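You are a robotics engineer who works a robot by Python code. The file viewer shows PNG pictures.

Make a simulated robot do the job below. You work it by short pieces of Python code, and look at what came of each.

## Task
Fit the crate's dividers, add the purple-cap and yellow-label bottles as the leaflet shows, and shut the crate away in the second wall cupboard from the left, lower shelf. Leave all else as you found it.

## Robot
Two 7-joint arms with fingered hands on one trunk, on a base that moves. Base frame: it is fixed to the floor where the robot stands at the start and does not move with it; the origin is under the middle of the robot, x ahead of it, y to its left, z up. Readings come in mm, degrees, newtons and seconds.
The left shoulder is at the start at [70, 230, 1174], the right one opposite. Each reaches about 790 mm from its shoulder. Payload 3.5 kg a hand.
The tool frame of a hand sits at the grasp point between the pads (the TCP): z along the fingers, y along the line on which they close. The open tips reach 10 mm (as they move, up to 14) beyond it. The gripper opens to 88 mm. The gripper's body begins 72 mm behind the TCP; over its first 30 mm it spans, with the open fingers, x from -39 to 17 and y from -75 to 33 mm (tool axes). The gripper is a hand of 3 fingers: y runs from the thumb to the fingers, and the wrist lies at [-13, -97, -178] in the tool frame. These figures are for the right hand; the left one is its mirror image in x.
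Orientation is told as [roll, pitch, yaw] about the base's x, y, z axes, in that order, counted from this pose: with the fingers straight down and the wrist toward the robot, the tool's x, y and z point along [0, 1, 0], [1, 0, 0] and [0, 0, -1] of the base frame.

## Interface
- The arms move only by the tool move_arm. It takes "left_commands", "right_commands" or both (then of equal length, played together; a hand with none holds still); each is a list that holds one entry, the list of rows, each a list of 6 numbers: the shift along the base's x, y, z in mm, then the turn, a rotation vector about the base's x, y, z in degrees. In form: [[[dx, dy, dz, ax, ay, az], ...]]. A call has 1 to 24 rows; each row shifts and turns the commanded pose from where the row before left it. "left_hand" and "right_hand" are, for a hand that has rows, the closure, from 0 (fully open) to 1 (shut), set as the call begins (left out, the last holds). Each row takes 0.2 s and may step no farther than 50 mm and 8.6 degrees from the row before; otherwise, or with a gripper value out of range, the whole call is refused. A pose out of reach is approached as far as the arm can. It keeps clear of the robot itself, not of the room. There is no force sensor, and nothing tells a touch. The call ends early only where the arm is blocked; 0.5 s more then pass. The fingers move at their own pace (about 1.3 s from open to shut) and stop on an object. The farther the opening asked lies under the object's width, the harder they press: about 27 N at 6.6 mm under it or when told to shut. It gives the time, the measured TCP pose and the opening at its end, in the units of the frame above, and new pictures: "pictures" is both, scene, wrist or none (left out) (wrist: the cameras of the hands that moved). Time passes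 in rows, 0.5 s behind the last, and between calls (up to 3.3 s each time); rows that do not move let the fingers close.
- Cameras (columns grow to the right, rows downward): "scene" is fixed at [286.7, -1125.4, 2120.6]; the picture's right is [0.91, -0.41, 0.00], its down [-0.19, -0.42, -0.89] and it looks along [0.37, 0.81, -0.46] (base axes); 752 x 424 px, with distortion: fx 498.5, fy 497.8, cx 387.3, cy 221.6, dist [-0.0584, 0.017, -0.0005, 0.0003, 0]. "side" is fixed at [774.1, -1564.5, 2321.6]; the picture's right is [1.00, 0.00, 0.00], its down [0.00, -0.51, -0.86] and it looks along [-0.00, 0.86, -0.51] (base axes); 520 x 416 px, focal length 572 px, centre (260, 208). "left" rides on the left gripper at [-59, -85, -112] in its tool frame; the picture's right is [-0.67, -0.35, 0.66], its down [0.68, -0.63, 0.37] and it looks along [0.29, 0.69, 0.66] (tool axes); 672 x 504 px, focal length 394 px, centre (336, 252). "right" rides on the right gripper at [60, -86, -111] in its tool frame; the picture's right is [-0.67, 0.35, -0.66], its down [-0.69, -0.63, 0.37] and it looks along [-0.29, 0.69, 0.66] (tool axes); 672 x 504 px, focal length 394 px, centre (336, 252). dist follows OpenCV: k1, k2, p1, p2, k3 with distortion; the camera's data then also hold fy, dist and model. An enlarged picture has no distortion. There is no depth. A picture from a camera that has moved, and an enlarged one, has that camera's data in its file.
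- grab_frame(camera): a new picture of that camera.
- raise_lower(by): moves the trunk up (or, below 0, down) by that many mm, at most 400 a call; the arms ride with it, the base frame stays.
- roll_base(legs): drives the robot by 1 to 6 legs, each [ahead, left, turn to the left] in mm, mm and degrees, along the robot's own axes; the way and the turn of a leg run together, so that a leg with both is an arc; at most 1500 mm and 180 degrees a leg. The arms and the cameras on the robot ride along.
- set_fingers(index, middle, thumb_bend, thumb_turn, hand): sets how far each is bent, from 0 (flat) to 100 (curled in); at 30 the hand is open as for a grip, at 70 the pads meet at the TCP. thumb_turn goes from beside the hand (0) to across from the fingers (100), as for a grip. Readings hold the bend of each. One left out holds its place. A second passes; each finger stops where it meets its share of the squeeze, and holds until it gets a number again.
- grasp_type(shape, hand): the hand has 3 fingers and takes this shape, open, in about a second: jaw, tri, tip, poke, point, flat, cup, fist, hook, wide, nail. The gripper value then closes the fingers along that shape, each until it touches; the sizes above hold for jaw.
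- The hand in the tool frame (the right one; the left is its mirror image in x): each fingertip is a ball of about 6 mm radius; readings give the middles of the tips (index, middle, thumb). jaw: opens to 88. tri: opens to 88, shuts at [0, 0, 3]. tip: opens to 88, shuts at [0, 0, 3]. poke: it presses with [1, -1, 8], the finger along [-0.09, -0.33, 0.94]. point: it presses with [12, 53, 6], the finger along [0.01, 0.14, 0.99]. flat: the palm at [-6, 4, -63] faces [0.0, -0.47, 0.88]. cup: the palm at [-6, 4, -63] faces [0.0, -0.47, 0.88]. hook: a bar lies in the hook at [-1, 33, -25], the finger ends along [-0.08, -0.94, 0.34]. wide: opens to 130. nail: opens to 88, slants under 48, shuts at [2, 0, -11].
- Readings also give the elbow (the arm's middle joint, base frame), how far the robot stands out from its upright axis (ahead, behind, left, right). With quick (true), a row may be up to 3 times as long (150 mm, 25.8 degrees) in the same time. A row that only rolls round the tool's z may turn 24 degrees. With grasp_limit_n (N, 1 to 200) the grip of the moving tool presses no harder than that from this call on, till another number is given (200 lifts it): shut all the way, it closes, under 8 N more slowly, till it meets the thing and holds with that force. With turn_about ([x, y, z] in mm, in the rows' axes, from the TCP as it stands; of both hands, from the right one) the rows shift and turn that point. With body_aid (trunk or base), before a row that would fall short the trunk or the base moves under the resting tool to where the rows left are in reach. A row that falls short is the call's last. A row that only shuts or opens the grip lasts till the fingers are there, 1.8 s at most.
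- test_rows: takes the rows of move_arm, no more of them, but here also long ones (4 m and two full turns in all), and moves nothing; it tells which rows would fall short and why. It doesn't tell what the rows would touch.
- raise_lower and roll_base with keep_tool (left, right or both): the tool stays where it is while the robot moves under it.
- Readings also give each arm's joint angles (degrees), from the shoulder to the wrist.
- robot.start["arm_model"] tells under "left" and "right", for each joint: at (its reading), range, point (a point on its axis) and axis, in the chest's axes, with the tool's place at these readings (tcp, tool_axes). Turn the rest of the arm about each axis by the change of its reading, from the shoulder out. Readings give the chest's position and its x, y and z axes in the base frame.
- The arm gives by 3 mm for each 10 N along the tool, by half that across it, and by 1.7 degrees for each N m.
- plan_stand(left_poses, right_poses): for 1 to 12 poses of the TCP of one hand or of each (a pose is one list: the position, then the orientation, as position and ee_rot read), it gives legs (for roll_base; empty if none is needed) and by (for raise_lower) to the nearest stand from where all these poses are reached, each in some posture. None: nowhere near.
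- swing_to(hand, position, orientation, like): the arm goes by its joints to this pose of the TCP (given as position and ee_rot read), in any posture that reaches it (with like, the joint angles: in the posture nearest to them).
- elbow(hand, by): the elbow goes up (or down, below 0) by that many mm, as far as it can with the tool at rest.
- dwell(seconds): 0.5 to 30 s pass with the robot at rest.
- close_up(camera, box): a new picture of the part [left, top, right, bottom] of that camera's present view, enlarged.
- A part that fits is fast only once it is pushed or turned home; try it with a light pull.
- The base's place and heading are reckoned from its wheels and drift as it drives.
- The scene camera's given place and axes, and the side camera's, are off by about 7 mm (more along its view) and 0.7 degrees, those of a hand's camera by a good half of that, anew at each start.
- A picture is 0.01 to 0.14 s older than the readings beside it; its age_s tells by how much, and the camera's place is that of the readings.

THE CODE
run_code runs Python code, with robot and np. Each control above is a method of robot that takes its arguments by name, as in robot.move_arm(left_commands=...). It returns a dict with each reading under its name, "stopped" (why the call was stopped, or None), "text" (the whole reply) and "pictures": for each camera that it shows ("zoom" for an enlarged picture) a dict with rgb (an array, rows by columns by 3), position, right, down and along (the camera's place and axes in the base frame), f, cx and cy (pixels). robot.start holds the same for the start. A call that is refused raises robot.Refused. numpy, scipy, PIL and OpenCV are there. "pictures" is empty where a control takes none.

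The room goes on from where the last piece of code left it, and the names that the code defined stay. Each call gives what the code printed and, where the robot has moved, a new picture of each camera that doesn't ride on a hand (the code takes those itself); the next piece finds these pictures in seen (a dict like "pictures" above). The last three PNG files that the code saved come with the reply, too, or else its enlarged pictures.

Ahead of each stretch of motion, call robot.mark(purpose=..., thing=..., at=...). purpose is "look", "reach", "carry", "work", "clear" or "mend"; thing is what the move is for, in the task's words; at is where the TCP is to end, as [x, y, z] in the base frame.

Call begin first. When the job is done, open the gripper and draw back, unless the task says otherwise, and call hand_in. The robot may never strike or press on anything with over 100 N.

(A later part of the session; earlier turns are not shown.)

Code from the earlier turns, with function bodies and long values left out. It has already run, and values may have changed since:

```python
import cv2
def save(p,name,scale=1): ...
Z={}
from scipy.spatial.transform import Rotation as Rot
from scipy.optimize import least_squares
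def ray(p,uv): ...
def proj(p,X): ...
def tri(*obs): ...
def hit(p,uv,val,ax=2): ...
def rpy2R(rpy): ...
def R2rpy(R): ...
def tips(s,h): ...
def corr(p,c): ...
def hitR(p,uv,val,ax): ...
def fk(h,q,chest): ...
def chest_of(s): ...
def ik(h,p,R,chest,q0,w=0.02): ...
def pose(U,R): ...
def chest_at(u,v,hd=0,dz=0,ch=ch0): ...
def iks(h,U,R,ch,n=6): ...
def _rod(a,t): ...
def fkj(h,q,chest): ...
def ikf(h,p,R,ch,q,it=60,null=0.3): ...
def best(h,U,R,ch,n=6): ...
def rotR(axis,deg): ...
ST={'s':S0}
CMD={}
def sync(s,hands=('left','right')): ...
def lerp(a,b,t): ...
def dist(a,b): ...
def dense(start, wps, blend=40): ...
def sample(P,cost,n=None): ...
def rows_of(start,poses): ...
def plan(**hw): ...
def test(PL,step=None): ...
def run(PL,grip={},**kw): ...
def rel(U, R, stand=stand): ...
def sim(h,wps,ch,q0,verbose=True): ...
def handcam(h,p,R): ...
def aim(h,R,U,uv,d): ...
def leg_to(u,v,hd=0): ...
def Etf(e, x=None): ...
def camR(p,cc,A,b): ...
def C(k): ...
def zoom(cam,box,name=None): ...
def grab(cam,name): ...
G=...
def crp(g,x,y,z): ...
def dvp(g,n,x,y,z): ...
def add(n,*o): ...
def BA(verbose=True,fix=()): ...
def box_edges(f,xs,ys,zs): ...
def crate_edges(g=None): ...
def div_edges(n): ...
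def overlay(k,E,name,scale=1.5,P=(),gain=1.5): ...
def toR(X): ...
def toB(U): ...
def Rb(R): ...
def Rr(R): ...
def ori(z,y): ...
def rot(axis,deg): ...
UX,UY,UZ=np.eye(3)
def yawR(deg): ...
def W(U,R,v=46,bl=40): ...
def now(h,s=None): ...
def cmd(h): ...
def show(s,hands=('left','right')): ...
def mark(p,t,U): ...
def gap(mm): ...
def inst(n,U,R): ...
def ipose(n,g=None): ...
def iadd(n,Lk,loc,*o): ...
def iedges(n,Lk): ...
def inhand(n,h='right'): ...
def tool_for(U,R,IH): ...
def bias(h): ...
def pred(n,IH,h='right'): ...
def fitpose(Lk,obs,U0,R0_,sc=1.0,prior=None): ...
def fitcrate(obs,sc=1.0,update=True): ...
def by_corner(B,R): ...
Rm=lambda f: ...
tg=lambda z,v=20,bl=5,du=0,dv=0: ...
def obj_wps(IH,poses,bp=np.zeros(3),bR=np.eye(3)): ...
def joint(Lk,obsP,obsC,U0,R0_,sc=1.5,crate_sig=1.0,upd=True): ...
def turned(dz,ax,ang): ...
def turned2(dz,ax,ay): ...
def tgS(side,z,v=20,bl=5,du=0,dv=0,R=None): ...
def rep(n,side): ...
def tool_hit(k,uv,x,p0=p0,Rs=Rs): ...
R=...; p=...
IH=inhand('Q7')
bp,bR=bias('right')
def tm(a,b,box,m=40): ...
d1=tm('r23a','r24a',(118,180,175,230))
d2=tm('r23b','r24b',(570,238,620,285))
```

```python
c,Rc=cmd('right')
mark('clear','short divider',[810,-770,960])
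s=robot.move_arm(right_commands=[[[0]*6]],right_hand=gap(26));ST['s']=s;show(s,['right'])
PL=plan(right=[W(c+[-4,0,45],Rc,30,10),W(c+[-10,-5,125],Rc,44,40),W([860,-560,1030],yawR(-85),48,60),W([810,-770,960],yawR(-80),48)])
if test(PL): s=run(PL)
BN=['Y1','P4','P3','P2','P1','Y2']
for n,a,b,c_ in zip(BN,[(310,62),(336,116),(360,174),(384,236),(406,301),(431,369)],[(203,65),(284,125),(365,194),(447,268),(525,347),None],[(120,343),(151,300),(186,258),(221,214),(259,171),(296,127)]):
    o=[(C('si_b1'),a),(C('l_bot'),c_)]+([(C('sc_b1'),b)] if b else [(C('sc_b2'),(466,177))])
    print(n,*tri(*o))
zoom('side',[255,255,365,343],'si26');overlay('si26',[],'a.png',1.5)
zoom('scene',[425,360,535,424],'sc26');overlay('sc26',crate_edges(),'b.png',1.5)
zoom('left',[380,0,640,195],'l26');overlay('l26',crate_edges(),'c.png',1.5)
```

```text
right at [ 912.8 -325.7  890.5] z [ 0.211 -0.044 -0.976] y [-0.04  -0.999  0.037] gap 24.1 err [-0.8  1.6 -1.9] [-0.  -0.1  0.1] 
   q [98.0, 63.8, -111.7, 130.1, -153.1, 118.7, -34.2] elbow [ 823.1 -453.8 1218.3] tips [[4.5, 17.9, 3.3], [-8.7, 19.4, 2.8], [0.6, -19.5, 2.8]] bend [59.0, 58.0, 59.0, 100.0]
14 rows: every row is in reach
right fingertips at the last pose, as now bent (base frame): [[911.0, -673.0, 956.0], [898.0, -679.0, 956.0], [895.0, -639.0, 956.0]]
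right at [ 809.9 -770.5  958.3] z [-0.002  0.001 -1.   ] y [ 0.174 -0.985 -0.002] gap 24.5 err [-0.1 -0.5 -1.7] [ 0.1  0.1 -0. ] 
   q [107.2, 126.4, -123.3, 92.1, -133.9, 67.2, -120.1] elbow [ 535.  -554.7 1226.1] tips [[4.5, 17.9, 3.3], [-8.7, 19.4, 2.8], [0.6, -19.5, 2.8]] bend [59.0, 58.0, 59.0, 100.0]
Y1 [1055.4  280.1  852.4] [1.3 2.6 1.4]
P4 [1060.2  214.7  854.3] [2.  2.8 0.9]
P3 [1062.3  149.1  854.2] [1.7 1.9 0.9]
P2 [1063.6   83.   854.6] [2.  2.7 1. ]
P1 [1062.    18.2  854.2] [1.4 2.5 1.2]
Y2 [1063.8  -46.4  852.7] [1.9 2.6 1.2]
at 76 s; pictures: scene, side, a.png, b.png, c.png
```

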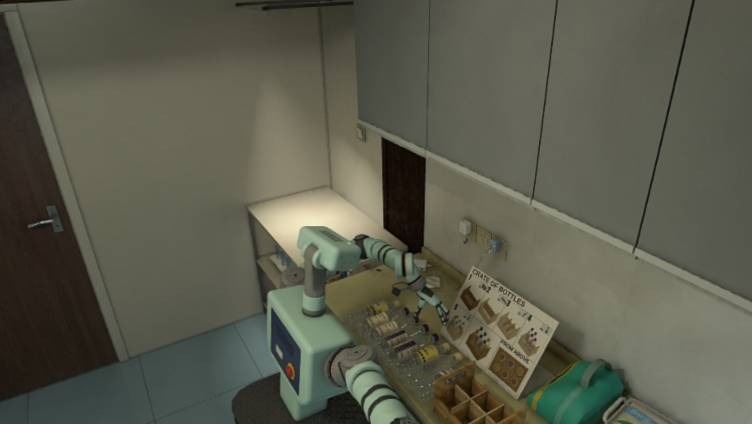

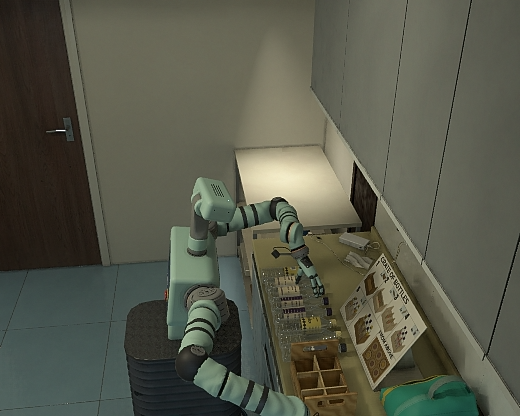

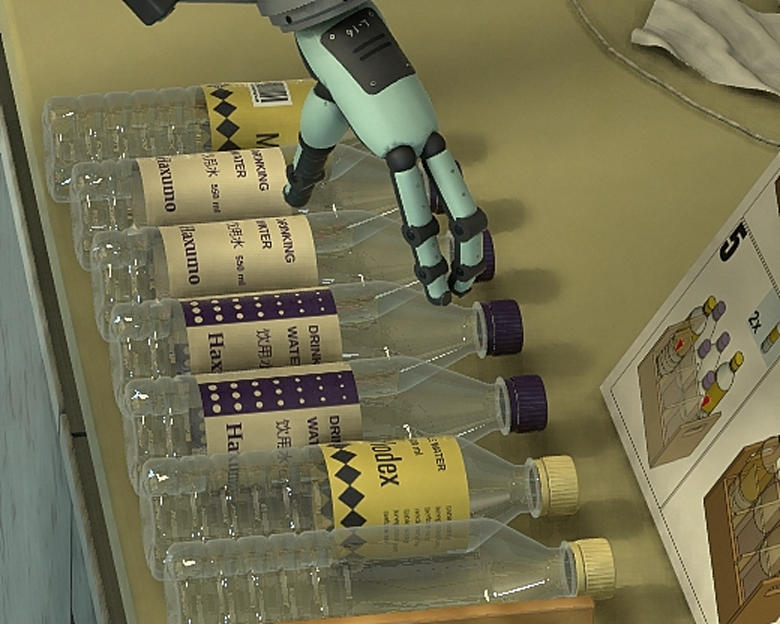

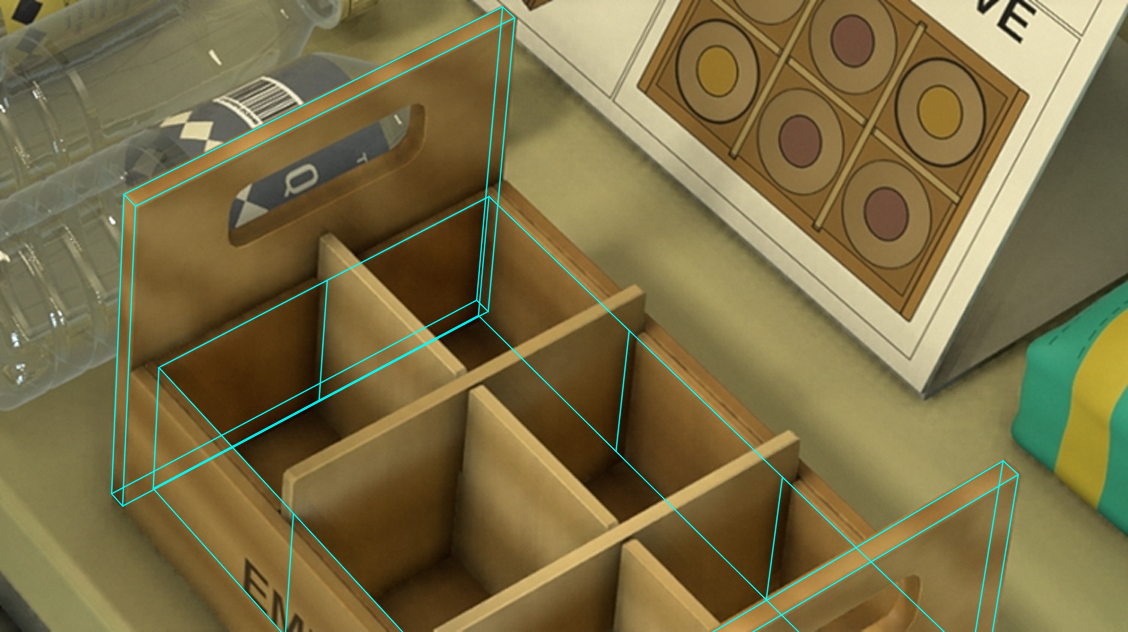

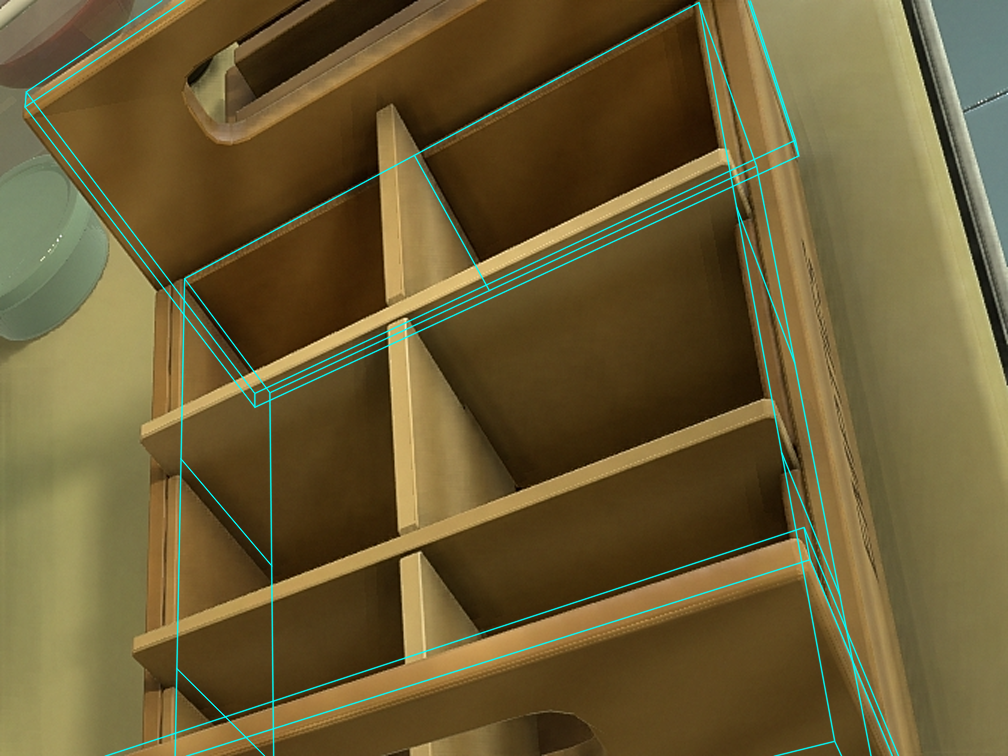

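```python
CAP={'Y1':[1055.4,280.1,852.4],'P4':[1060.2,214.7,854.3],'P3':[1062.3,149.1,854.2],'P2':[1063.6,83,854.6],'P1':[1062,18.2,854.2],'Y2':[1063.8,-46.4,852.7]}
RpL=ori([0,0,-1],[0,1,0]);RlL=ori([0,-1,0],[1,0,0])
ch=chest_of(ST['s']);q0=np.array(ST['s']['left_joint angles'])
U=[1050,18,985]
q1,e,P=ikf('left',toB(U),Rb(RpL),ch,[100,18,-85,57,140,-144,-155],it=30,null=0.3);print(q1,e)
for t in np.linspace(0,1,9):
    a,b,P,A,J=fkj('left',q0+(q1-q0)*t,ch);print(toR(a),'cam',toR(a+b@[-59,-85,-112]),'wrist',toR(P[5]),'elbow',toR(P[3]))
```

```text
[ 109.2   21.1  -93.7   65.9  148.1 -141.9 -152.3] 2.0126949528726618e-12
[ 932.2 -111.5 1084.2] cam [ 834.6  -75.6 1195.8] wrist [ 886.   -24.3 1261.5] elbow [ 887.   255.3 1195.4]
[ 955.9  -83.7 1055.6] cam [ 855.3  -47.4 1164.3] wrist [ 906.6  -39.6 1247.4] elbow [ 888.9  242.9 1198.3]
[ 980.3  -58.  1036.8] cam [ 887.5  -16.2 1150.4] wrist [ 926.7  -52.7 1232.5] elbow [ 890.2  230.6 1201.2]
[1004.   -38.  1024.4] cam [ 930.4    6.6 1150.3] wrist [ 946.3  -63.3 1217.2] elbow [ 891.   218.4 1204.2]
[1025.2  -24.4 1014.4] cam [ 980.2   13.3 1155.2] wrist [ 965.4  -71.3 1202.5] elbow [ 891.2  206.3 1207.2]
[1041.3  -15.1 1004.4] cam [1030.2    3.1 1155.4] wrist [ 984.   -76.7 1189. ] elbow [ 890.9  194.4 1210.2]
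[1050.7   -6.7  994.4] cam [1072.4  -19.3 1144.8] wrist [1002.3  -79.6 1177.5] elbow [ 890.2  182.6 1213.2]
[1053.1    3.7  986.8] cam [1099.9  -45.3 1123.4] wrist [1020.1  -80.3 1168.5] elbow [ 888.9  171.  1216.2]
[1050.   18.  985.] cam [1109.  -67. 1097.] wrist [1037.2  -79.  1162.7] elbow [ 887.2  159.6 1219.2]
at 76 s; pictures: none, as the robot has not moved
```

```python
def swing(h,U,R,q):
    s=robot.swing_to(hand=h,position=[float(x) for x in toB(U)],orientation=[float(x) for x in R2rpy(Rb(R))],like=[float(x) for x in q])
    ST['s']=s;CMD[h]=(toB(U),Rb(R));show(s,[h]);return s
mark('reach','purple-cap bottle',CAP['P1'])
s=swing('left',U,RpL,q1)
PL=plan(left=[W([1059,18,925],RpL,35,10),W([1061,18,895],RpL,18)])
if test(PL):
    s=run(PL,{'left':gap(46)},grasp_limit_n=200)
    grab('left','L27');overlay('L27',[],'a.png',1.5,P=[CAP[k] for k in CAP],gain=1.2)
    zoom('side',[280,255,366,324],'si27');overlay('si27',[],'b.png',1.5,P=[CAP[k] for k in CAP],gain=1.2)
    zoom('scene',[385,300,475,351],'sc27');overlay('sc27',[],'c.png',1.5,P=[CAP[k] for k in CAP],gain=1.2)
```

```text
left at [1050.2   18.3  983.5] z [-0.002  0.003 -1.   ] y [-0.003  1.     0.003] gap 87.5 err [ 0.2  0.3 -1.5] [0.2 0.1 0.2] 
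   q [109.2, 21.6, -92.9, 66.9, 149.4, -143.7, -150.0] elbow [ 890.3  164.2 1219.8] tips [[-4.9, 49.5, 2.1], [8.6, 50.2, 3.1], [-0.3, -49.6, 1.4]] bend [30.0, 30.0, 30.0, 97.0]
5 rows: every row is in reach
left fingertips at the last pose, as now bent (base frame): [[1046.0, 205.0, 893.0], [1032.0, 204.0, 892.0], [1054.0, 106.0, 894.0]]
left at [1060.1   18.   895.2] z [-0.     0.003 -1.   ] y [-0.005  1.     0.003] gap 42.5 err [-0.9  0.   0.2] [0.2 0.  0.3] 
   q [97.6, 15.8, -90.5, 59.4, 132.8, -137.0, -156.2] elbow [ 892.8  150.8 1148.5] tips [[-5.0, 27.4, 2.9], [9.7, 28.8, 4.5], [0.2, -25.9, 1.8]] bend [50.0, 49.0, 52.0, 100.0]
at 81 s; pictures: scene, side, a.png, b.png, c.png
```

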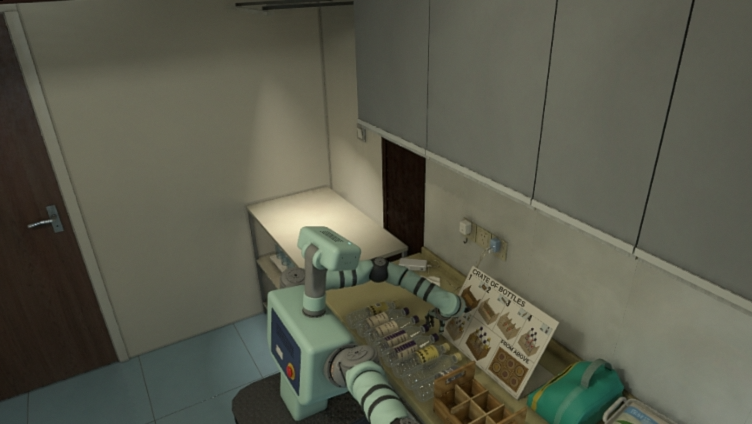

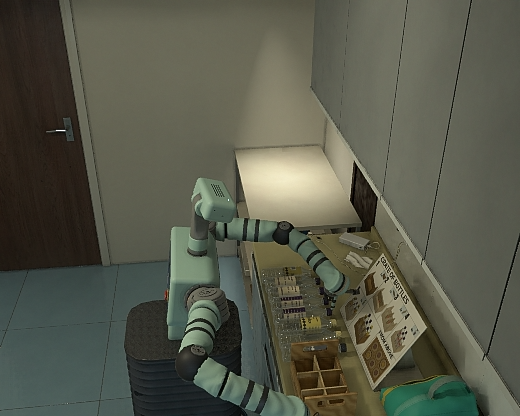

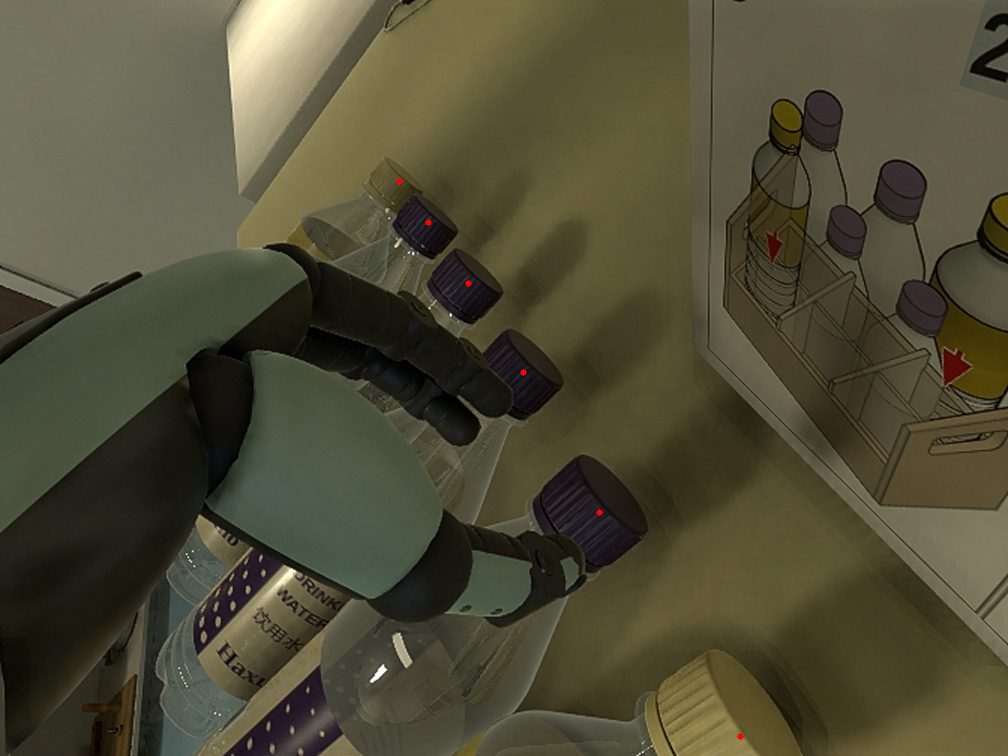

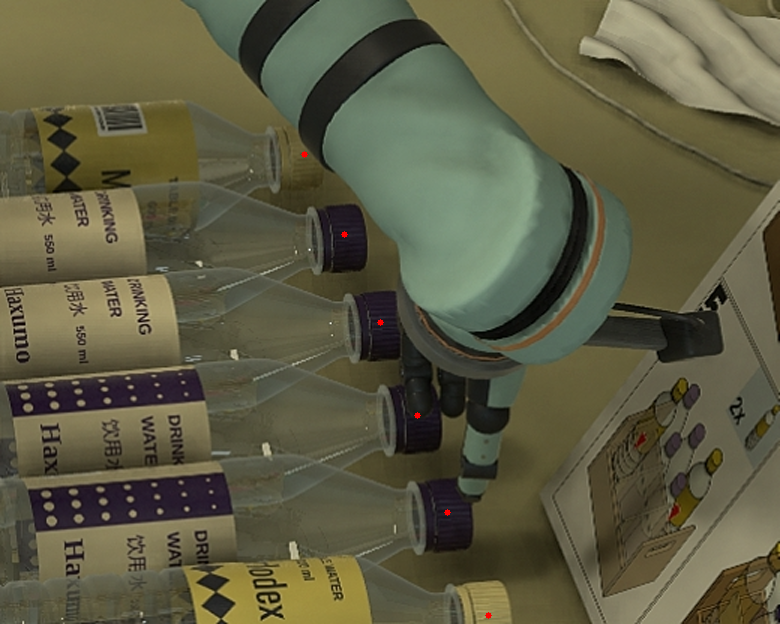

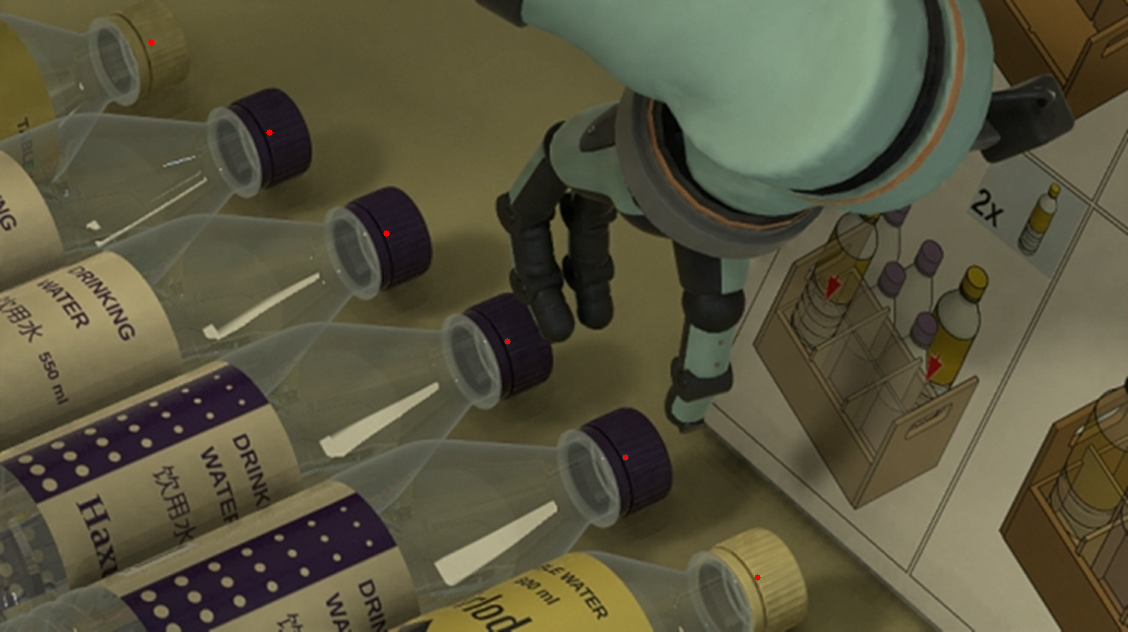

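```python
def circ(c,ax,r,n=28):
    ax=np.array(ax,float)/np.linalg.norm(ax);a=np.cross(ax,[.3,.5,.8]);a/=np.linalg.norm(a);b=np.cross(ax,a)
    P=[np.array(c)+r*(np.cos(t)*a+np.sin(t)*b) for t in np.linspace(0,2*np.pi,n+1)];return list(zip(P[:-1],P[1:]))
PROF={'P':[(0,15.3),(17,15.3),(21,16.5),(78,31.7),(212,31.7),(226,24)],'Y':[(0,15.3),(17,15.3),(21,16.5),(55,30.5),(212,30.5),(226,24)]}
def bedges(top,ax,kind='P'):
    ax=np.array(ax,float)/np.linalg.norm(ax);E=[]
    for d,r in PROF[kind]: E+=circ(np.array(top)-ax*d,ax,r)
    return E
top=np.array(CAP['P1'])+[8,0,0];top2=np.array(CAP['P2'])+[8,0,0]
zoom('left',[300,200,460,400],'l27b')
overlay('l27b',bedges(top,UX)+bedges(top2,UX),'a.png',1.5,gain=1.6)
overlay('si26',bedges(top,UX)+bedges(np.array(CAP['Y1'])+[8,0,0],UX,'Y'),'b.png',2,gain=1.3)
overlay('l_bot',bedges(top,UX)+bedges(np.array(CAP['Y1'])+[8,0,0],UX,'Y'),'c.png',2,gain=1.3)
```

```text
at 81 s; pictures: a.png, b.png, c.png
```

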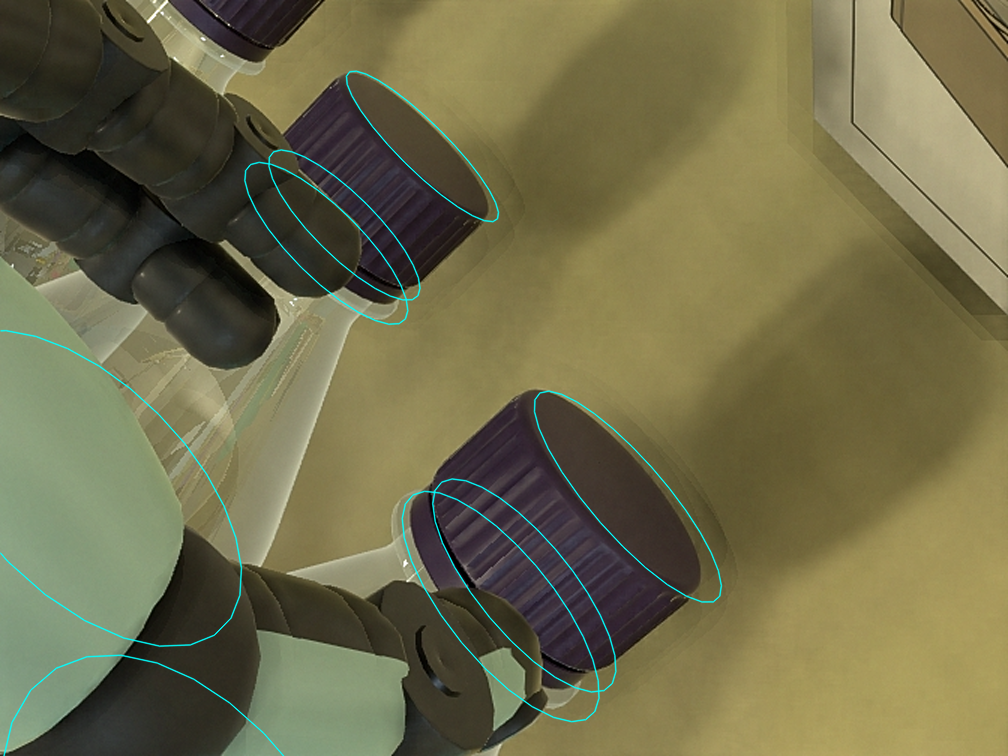

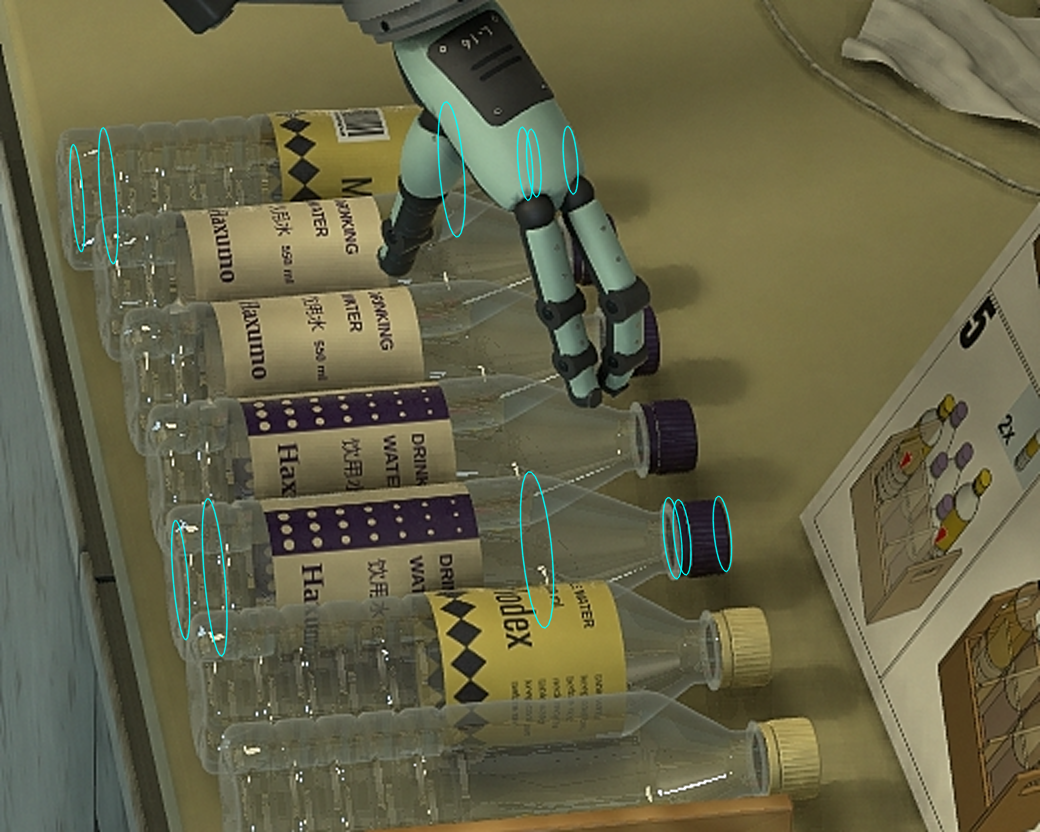

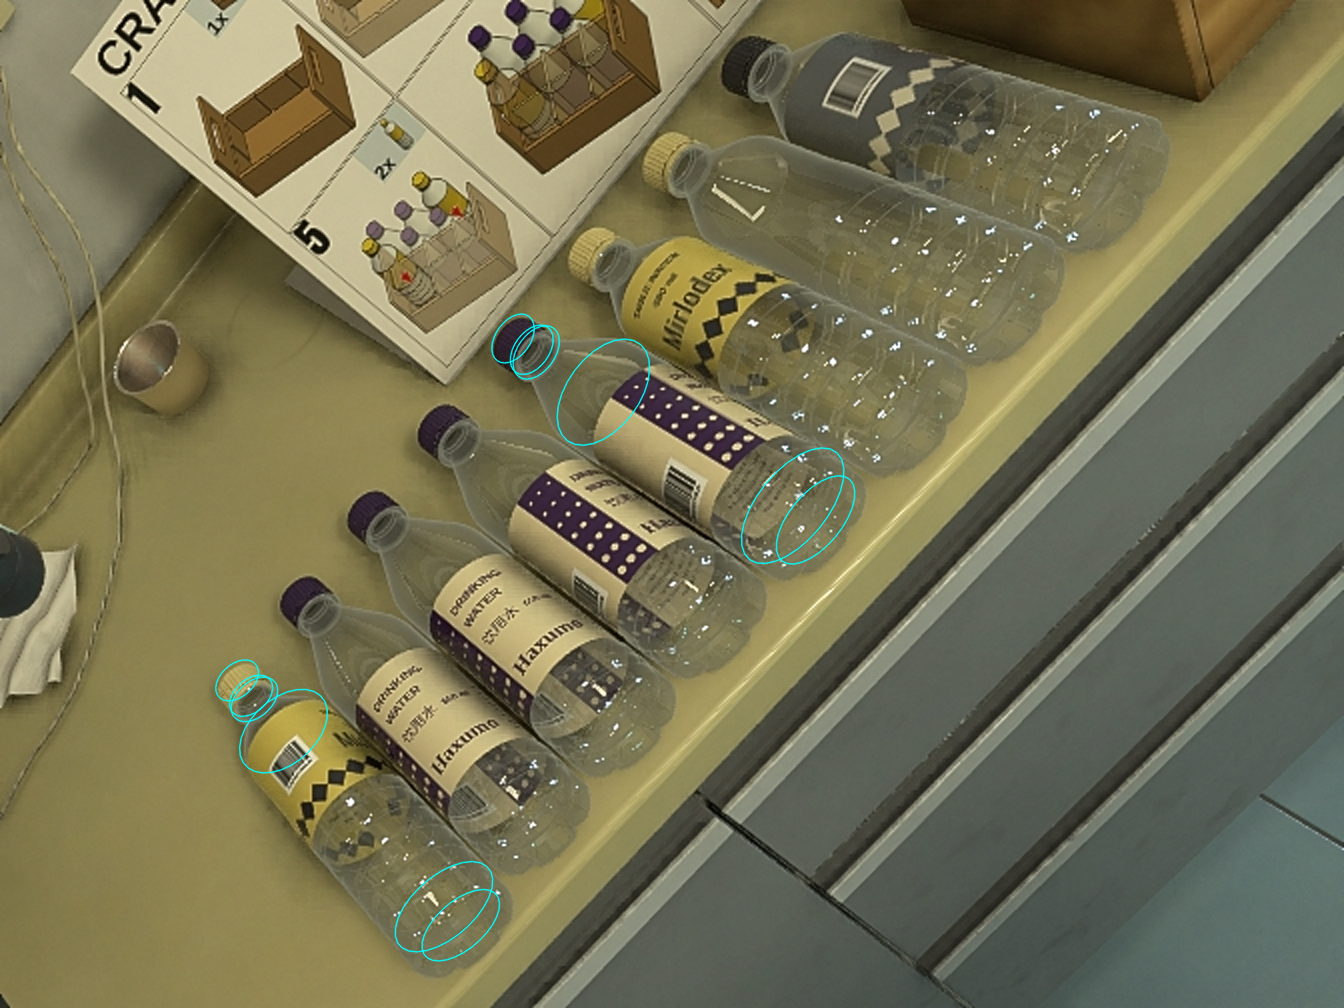

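```python
PROF={'P':[(0,15),(20,15),(80,31.7),(104,31.7),(188,31.7),(222,31.7),(231,25)],'Y':[(0,15),(20,15),(58,31),(135,31),(223,31),(232,25)]}
s=run(plan(left=[W([1060.7,18.5,854.5],RpL,18)]))
s=robot.move_arm(left_commands=[[[0]*6]],left_hand=1.0,grasp_limit_n=12);ST['s']=s;show(s,['left'])
grab('left','L28');overlay('L28',bedges([1069,18.5,854],UX),'a.png',1.5,gain=1.3)
zoom('scene',[400,305,480,350],'sc28');overlay('sc28',[],'b.png',1.5)
def bottle_in_hand(top,ax,h='left'):
    p,R=now(h);return R.T@(np.array(top)-p),R.T@np.array(ax,float)
BH=bottle_in_hand([1069,18.5,854],UX);print(BH)
def cell(su,sv): return crp(G,su*36.85,sv*73.75,0)[:2]
def tool_for_bottle(BH,xy,zb,R0_,L=231):
    # smallest turn of R0_ that stands the bottle upright, bottom centre at xy,zb
    a=R0_@BH[1];ax=np.cross(a,UZ);ang=np.arctan2(np.linalg.norm(ax),a@UZ)
    R=Rot.from_rotvec(ax/max(np.linalg.norm(ax),1e-9)*ang).as_matrix()@R0_
    return np.r_[xy,zb+L]-R@BH[0],R
def carry_wps(h,BH,xy,Rl,Rp,zb=922,via=None):
    c,Rc=cmd(h);U,R=tool_for_bottle(BH,xy,zb,Rl);Ut,_=tool_for_bottle(BH,xy,980,Rl)
    Rm=lambda f:lerp((c,Rc),(c,R),f)[1]
    return [W(c+[0,0,55],Rc,22,12),W(c+[-8,-5,150],Rm(0.12),40,40),W([0.5*(c[0]+U[0])+15,0.7*c[1]+0.3*U[1],1165],Rm(0.62),46,60),W([U[0],max(U[1],-260),Ut[2]+4],R,46,35),W(Ut,R,40,25),W(U,R,26)] if U[1]<-290 else \
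           [W(c+[0,0,55],Rc,22,12),W(c+[-8,-5,150],Rm(0.12),40,40),W([0.5*(c[0]+U[0])+15,0.65*c[1]+0.35*U[1],1175],Rm(0.66),46,60),W(Ut+[0,0,10],R,44,14),W(U,R,26)]
def trace(PL,h,BH):
    q=np.array(ST['s'][h+'_joint angles']);ch=chest_of(ST['s'])
    for a,b in PL[h]:
        tp,tR=toR(a),Rr(b);t=tp+tR@BH[0];ax=tR@BH[1];bt=t-231*ax;q,e,P=ikf(h,a,b,ch,q,it=10,null=.3)
        print(t.round(),'bottom',bt.round(),'low',round(bt[2]-32*np.sqrt(max(0,1-ax[2]**2))),'wrist',toR(P[5]).round(),q.round(),round(e))
PL=plan(left=carry_wps('left',BH,cell(-1,-1),RlL,RpL));trace(PL,'left',BH);test(PL)
```

```text
left at [1061.    19.9  854.6] z [-0.002  0.003 -1.   ] y [-0.005  1.     0.003] gap 45.1 err [0.3 1.4 0.1] [0.2 0.1 0.3] 
   q [92.4, 13.1, -89.5, 55.8, 125.2, -133.7, -159.0] elbow [ 887.4  147.5 1117.1] tips [[-4.9, 29.1, 3.4], [9.7, 28.8, 4.5], [-0.8, -29.2, 1.9]] bend [49.0, 49.0, 50.0, 100.0]
left at [1061.    19.9  854.6] z [-0.     0.002 -1.   ] y [-0.005  1.     0.002] gap 24.3 err [0.3 1.4 0.1] [0.1 0.  0.3] 
   q [92.4, 13.2, -89.5, 55.9, 125.2, -133.6, -159.0] elbow [ 887.4  147.5 1117.1] tips [[-4.6, 17.1, 2.9], [8.7, 17.4, 4.3], [-0.4, -20.5, 3.3]] bend [60.0, 60.0, 58.0, 100.0]
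(array([-8. , -1.5,  0.6]), array([-1., -0., -0.]))
[1069.   17.  864.] bottom [838.  18. 864.] low 832 wrist [1048.  -78. 1042.] [  92.   13.  -87.   56.  125. -136. -158.] 0
[1069.   17.  885.] bottom [838.  18. 885.] low 853 wrist [1048.  -78. 1064.] [  94.   15.  -87.   58.  129. -139. -156.] 0
[1068.   17.  910.] bottom [837.  19. 908.] low 876 wrist [1046.  -78. 1088.] [  97.   17.  -87.   61.  133. -141. -154.] 0
[1065.   14.  948.] bottom [835.  29. 934.] low 902 wrist [1029.  -69. 1130.] [ 100.   23.  -86.   71.  134. -139. -153.] 0
[1061.   10.  989.] bottom [834.  38. 958.] low 927 wrist [1008.  -58. 1172.] [ 103.   28.  -83.   80.  132. -137. -153.] 0
[1055.   -3. 1022.] bottom [834.  40. 970.] low 939 wrist [ 982.  -51. 1205.] [ 105.   32.  -79.   88.  128. -134. -153.] 0
[1047.  -21. 1045.] bottom [835.  34. 971.] low 941 wrist [ 956.  -47. 1225.] [ 104.   34.  -75.   94.  123. -131. -154.] 0
[1039.  -39. 1067.] bottom [839.  26. 972.] low 943 wrist [ 932.  -43. 1240.] [ 103.   36.  -71.  100.  117. -128. -155.] 0
[1031.  -57. 1090.] bottom [845.  15. 973.] low 946 wrist [ 911.  -38. 1253.] [ 102.   37.  -66.  105.  111. -124. -157.] 0
[1023.  -75. 1112.] bottom [853.   2. 975.] low 949 wrist [ 893.  -33. 1263.] [ 101.   37.  -63.  108.  105. -121. -160.] 0
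[1015.  -92. 1134.] bottom [863. -15. 978.] low 955 wrist [ 878.  -28. 1270.] [ 100.   37.  -59.  112.   98. -117. -163.] 0
[1006. -111. 1156.] bottom [874. -35. 982.] low 960 wrist [ 864.  -24. 1273.] [  99.   37.  -57.  114.   91. -111. -166.] 0
[ 994. -131. 1172.] bottom [883. -61. 982.] low 963 wrist [ 851.  -24. 1270.] [  99.   37.  -57.  117.   83. -104. -168.] 0
[ 978. -155. 1182.] bottom [889. -92. 979.] low 964 wrist [ 838.  -29. 1259.] [ 100.   36.  -60.  119.   73.  -96. -168.] 0
[ 961. -180. 1190.] bottom [ 893. -128.  975.] low 964 wrist [ 826.  -37. 1245.] [ 103.   36.  -65.  121.   63.  -87. -165.] 0
[ 944. -204. 1198.] bottom [ 897. -166.  975.] low 966 wrist [ 818.  -48. 1230.] [ 107.   35.  -71.  121.   51.  -79. -160.] 0
[ 926. -229. 1205.] bottom [ 901. -206.  977.] low 972 wrist [ 812.  -61. 1214.] [ 111.   33.  -77.  121.   39.  -73. -153.] 0
[ 910. -258. 1213.] bottom [ 904. -252.  982.] low 981 wrist [ 809.  -82. 1199.] [ 114.   29.  -82.  118.   27.  -70. -146.] 0
[ 904. -298. 1214.] bottom [ 904. -298.  983.] low 983 wrist [ 809. -120. 1194.] [ 119.   22.  -85.  110.   24.  -68. -140.] 0
[ 904. -338. 1213.] bottom [ 904. -338.  982.] low 982 wrist [ 809. -159. 1193.] [ 124.   15.  -88.  102.   24.  -65. -137.] 0
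[ 904. -377. 1212.] bottom [ 904. -377.  981.] low 981 wrist [ 809. -199. 1192.] [ 128.    8.  -90.   92.   25.  -62. -135.] 0
[ 904. -416. 1211.] bottom [ 904. -416.  980.] low 980 wrist [ 809. -238. 1191.] [ 131.    1.  -92.   81.   26.  -57. -134.] 0
[ 904. -436. 1190.] bottom [ 904. -436.  959.] low 959 wrist [ 809. -258. 1170.] [ 131.   -4.  -94.   75.   24.  -56. -132.] 0
[ 904. -436. 1165.] bottom [ 904. -436.  934.] low 934 wrist [ 809. -258. 1144.] [ 128.   -6.  -96.   74.   21.  -57. -129.] 0
[ 904. -436. 1153.] bottom [ 904. -436.  922.] low 922 wrist [ 809. -258. 1133.] [ 128.   -7.  -97.   74.   20.  -58. -128.] 0
25 rows: every row is in reach
left fingertips at the last pose, as now bent (base frame): [[971.0, -315.0, 1150.0], [969.0, -315.0, 1135.0], [934.0, -319.0, 1145.0]]
at 83 s; pictures: scene, side, a.png, b.png
```

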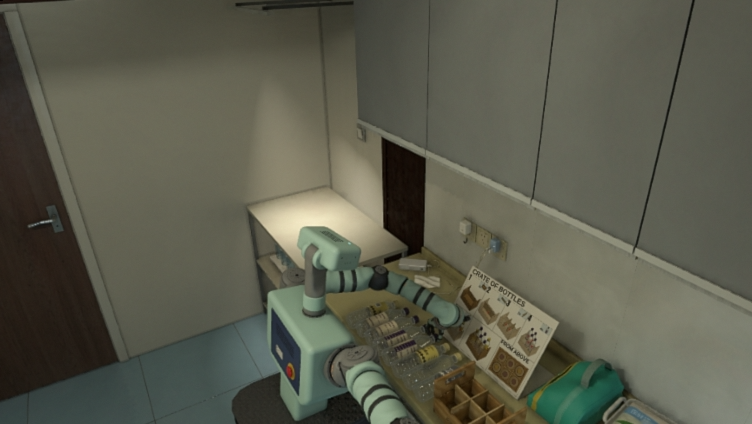

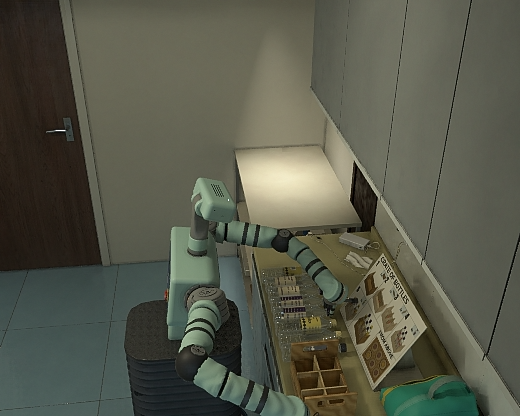

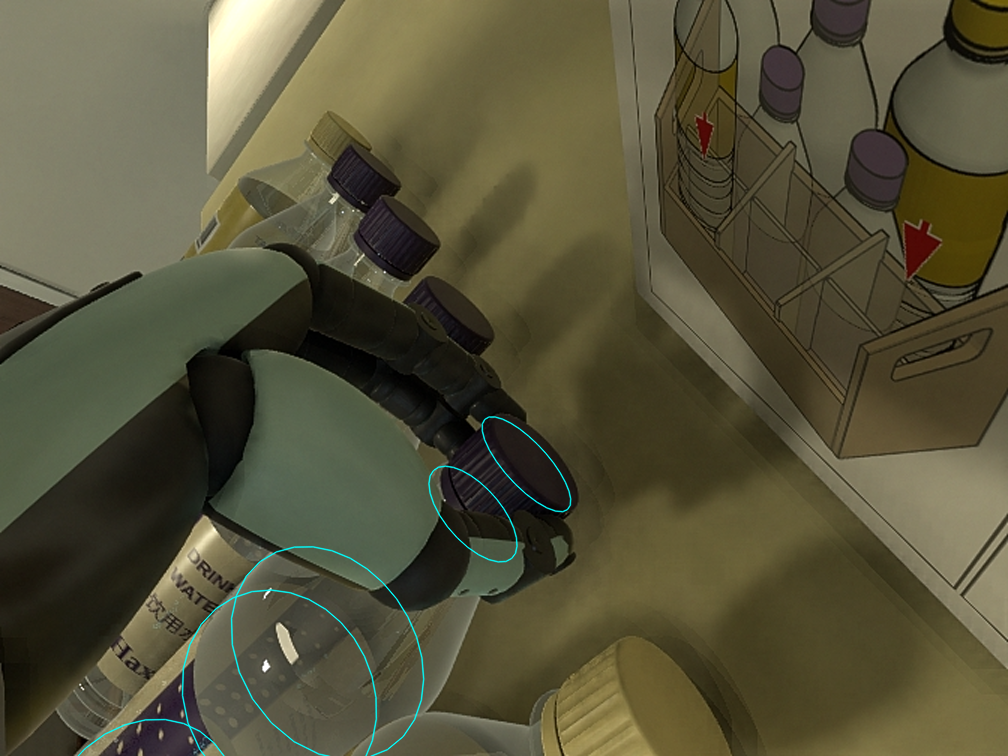

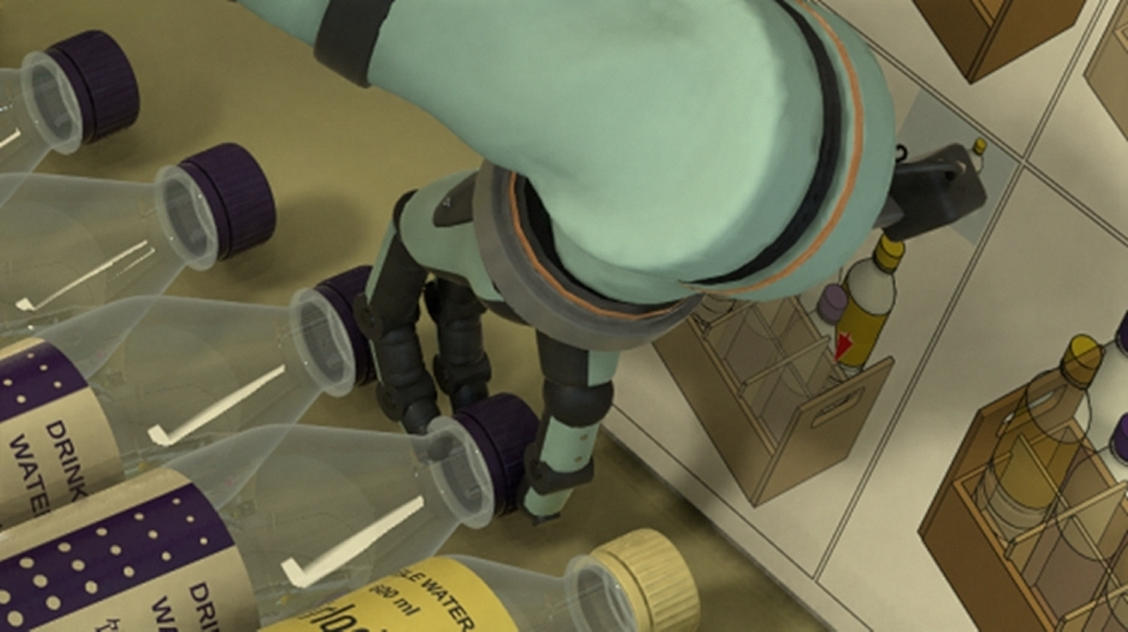

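```python
def bot_now(BH,h='left'):
    p,R=now(h);return p+R@BH[0],R@BH[1]
mark('carry','purple-cap bottle',np.r_[cell(-1,-1),1052])
s=run({'left':PL['left'][:5]})
zoom('side',[255,230,365,340],'si29');overlay('si29',bedges(*bot_now(BH)),'a.png',1.5,gain=1.3)
zoom('scene',[350,270,490,370],'sc29');overlay('sc29',bedges(*bot_now(BH)),'b.png',1.5,gain=1.3)
grab('left','L29');overlay('L29',bedges(*bot_now(BH)),'c.png',1.5,gain=1.3)
```

```text
left at [1052.4   13.7  988.4] z [ 0.116 -0.129 -0.985] y [ 0.13   0.985 -0.113] gap 22.1 err [-1.2  0.8  0.5] [ 0.1 -0.1  0.1] 
   q [104.9, 28.9, -84.5, 81.0, 133.1, -135.8, -152.6] elbow [ 891.8  205.  1209.2] tips [[-4.0, 18.2, 3.2], [10.9, 15.8, 3.9], [-0.1, -19.8, 1.8]] bend [59.0, 60.0, 59.0, 100.0]
at 86 s; pictures: scene, side, a.png, b.png, c.png
```

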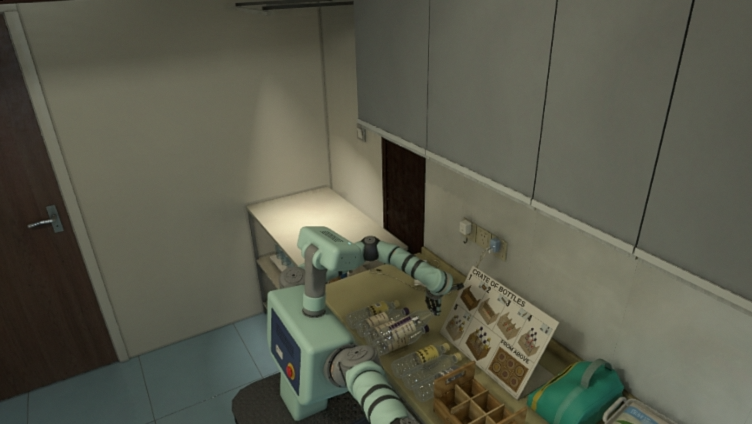

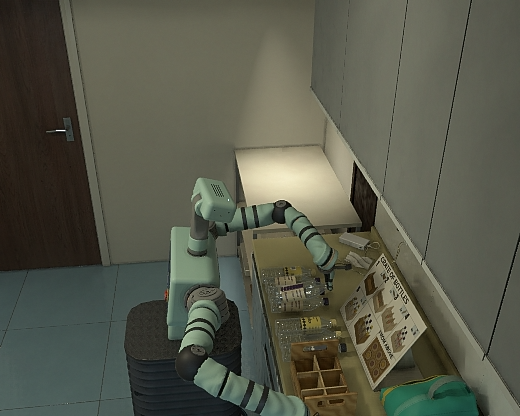

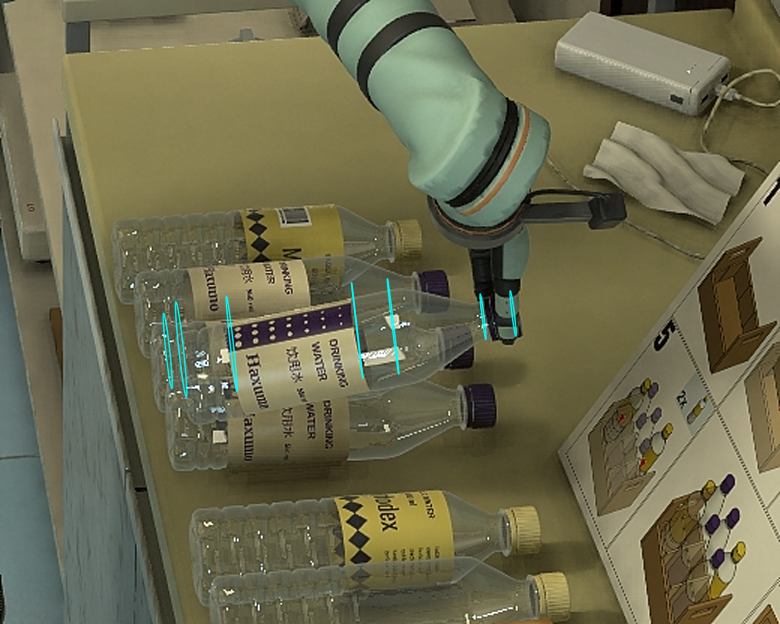

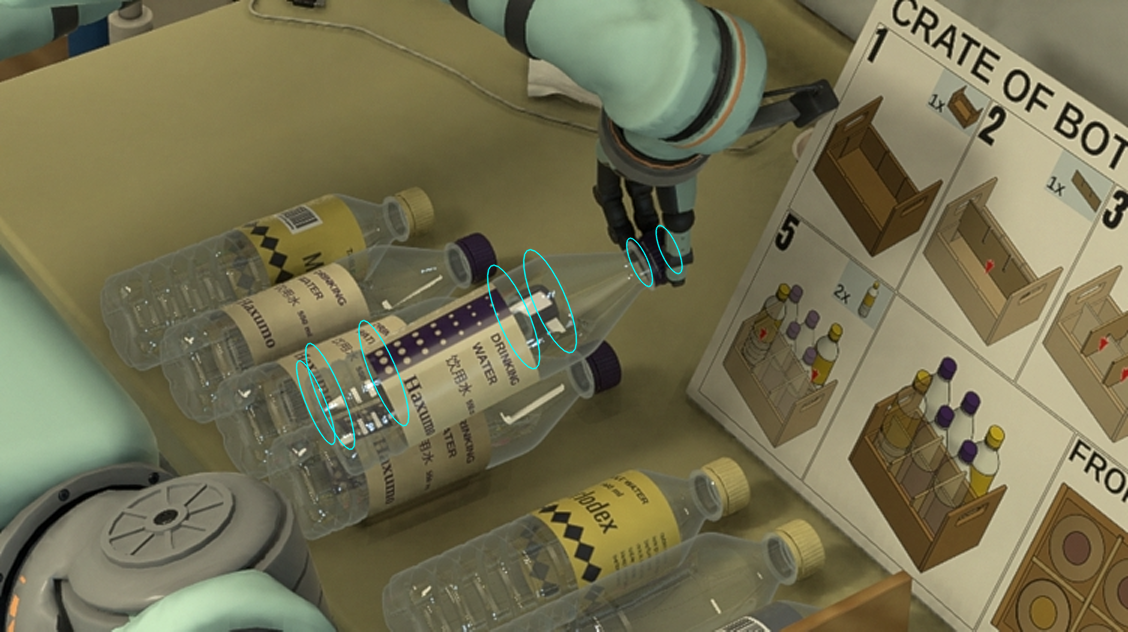

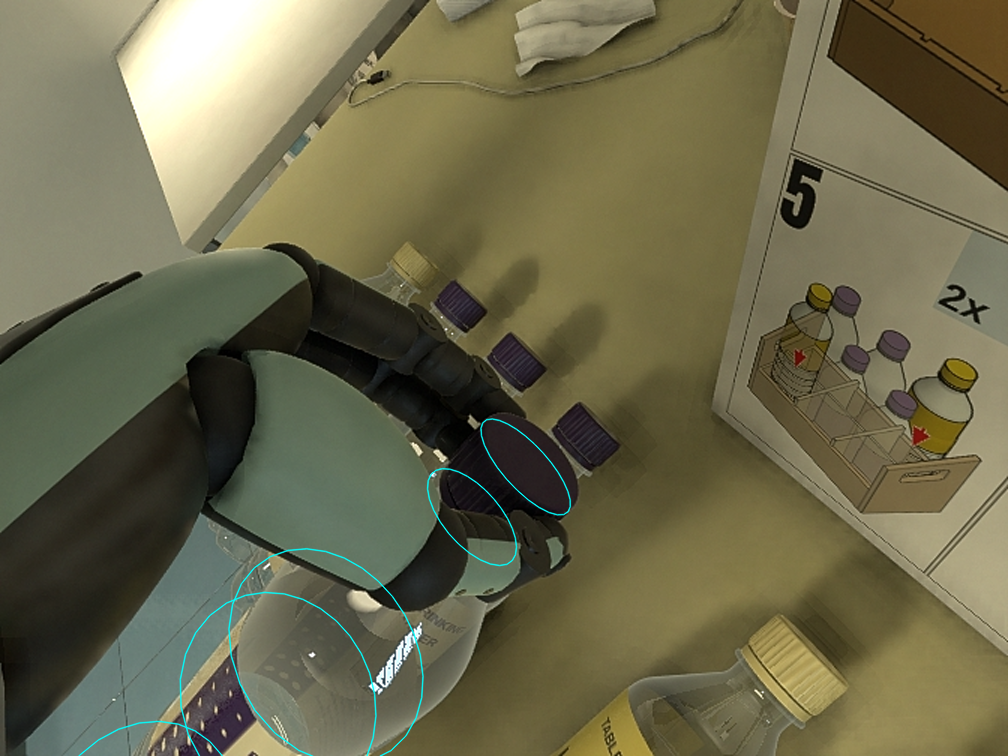

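```python
def fitbottle(obs,BH,h='left',r=31.7,sc=1.5,top_sig=2.0):
    p,R=now(h);a0=BH[1];e1=np.cross(a0,[0,1,0]);e1/=np.linalg.norm(e1);e2=np.cross(a0,e1)
    rays=[(ray(C(o[0]),np.array(o[1])/sc),o[2] if len(o)>2 else r) for o in obs]
    def mk(x):
        a=a0+x[2]*e1/57.3+x[3]*e2/57.3;return BH[0]+x[0]*e1+x[1]*e2,a/np.linalg.norm(a)
    def res(x):
        t,a=mk(x);t=p+R@t;a=R@a;out=list(x[:2]/top_sig)+list(x[2:]/20)
        for (o,d),rr in rays:
            n=np.cross(a,d);n/=np.linalg.norm(n);out.append((abs((o-t)@n)-rr)/0.7)
        return np.array(out)
    s=least_squares(res,np.zeros(4));B=mk(s.x);print('res',s.fun[4:].round(1),'d',s.x.round(1))
    t=p+R@B[0];a=R@B[1];print('top',t,'bottom',t-231*a,'axis in hand',np.array2string(B[1],precision=3));return B
BH=(np.array([-9.3,-1.5,0.]),BH[1])
BH=fitbottle([('si29',(230,322)),('si29',(352,297)),('si29',(243,416)),('si29',(365,394)),('sc29',(365,358)),('sc29',(490,287)),('sc29',(405,455)),('sc29',(540,384))],BH)
xy=cell(-1,-1);c,Rc=cmd('left');Ut,R=tool_for_bottle(BH,xy,975,RlL)
Rm=lambda f:lerp((c,Rc),(c,R),f)[1]
PL=plan(left=[W([995,-115,1165],Rm(0.58),46,60),W([Ut[0],-260,Ut[2]+10],R,46,35),W(Ut,R,44)])
if test(PL):
    s=run(PL)
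    zoom('side',[270,270,380,400],'si30');overlay('si30',bedges(*bot_now(BH)),'a.png',2,gain=1.3)
    zoom('scene',[410,280,560,424],'sc30');overlay('sc30',bedges(*bot_now(BH)),'b.png',2,gain=1.3)
    grab('left','L30');overlay('L30',bedges(*bot_now(BH))+crate_edges(),'c.png',1.5,gain=1.3)
```

```text
res [ 0.   0.7 -1.2  0.6 -4.1 -1.3 -3.1 -0.9] d [-1.   0.8  5.4 -0.8]
top [1061.4   10.2  988.9] bottom [837.2  31.9 937.5] axis in hand [-0.996  0.009 -0.094]
18 rows: left hand would fall short: row 18 (row 18: the arm would meet the robot's body; short by 7.0 mm and 0.0 degrees; the last pose is in reach with the trunk moved by 50.0 mm; with body_aid the robot looks for a place from which the rows are in reach)
left fingertips at the last pose, as now bent (base frame): [[971.0, -314.0, 1202.0], [970.0, -314.0, 1188.0], [935.0, -317.0, 1195.0]]
at 86 s; pictures: scene, side
```

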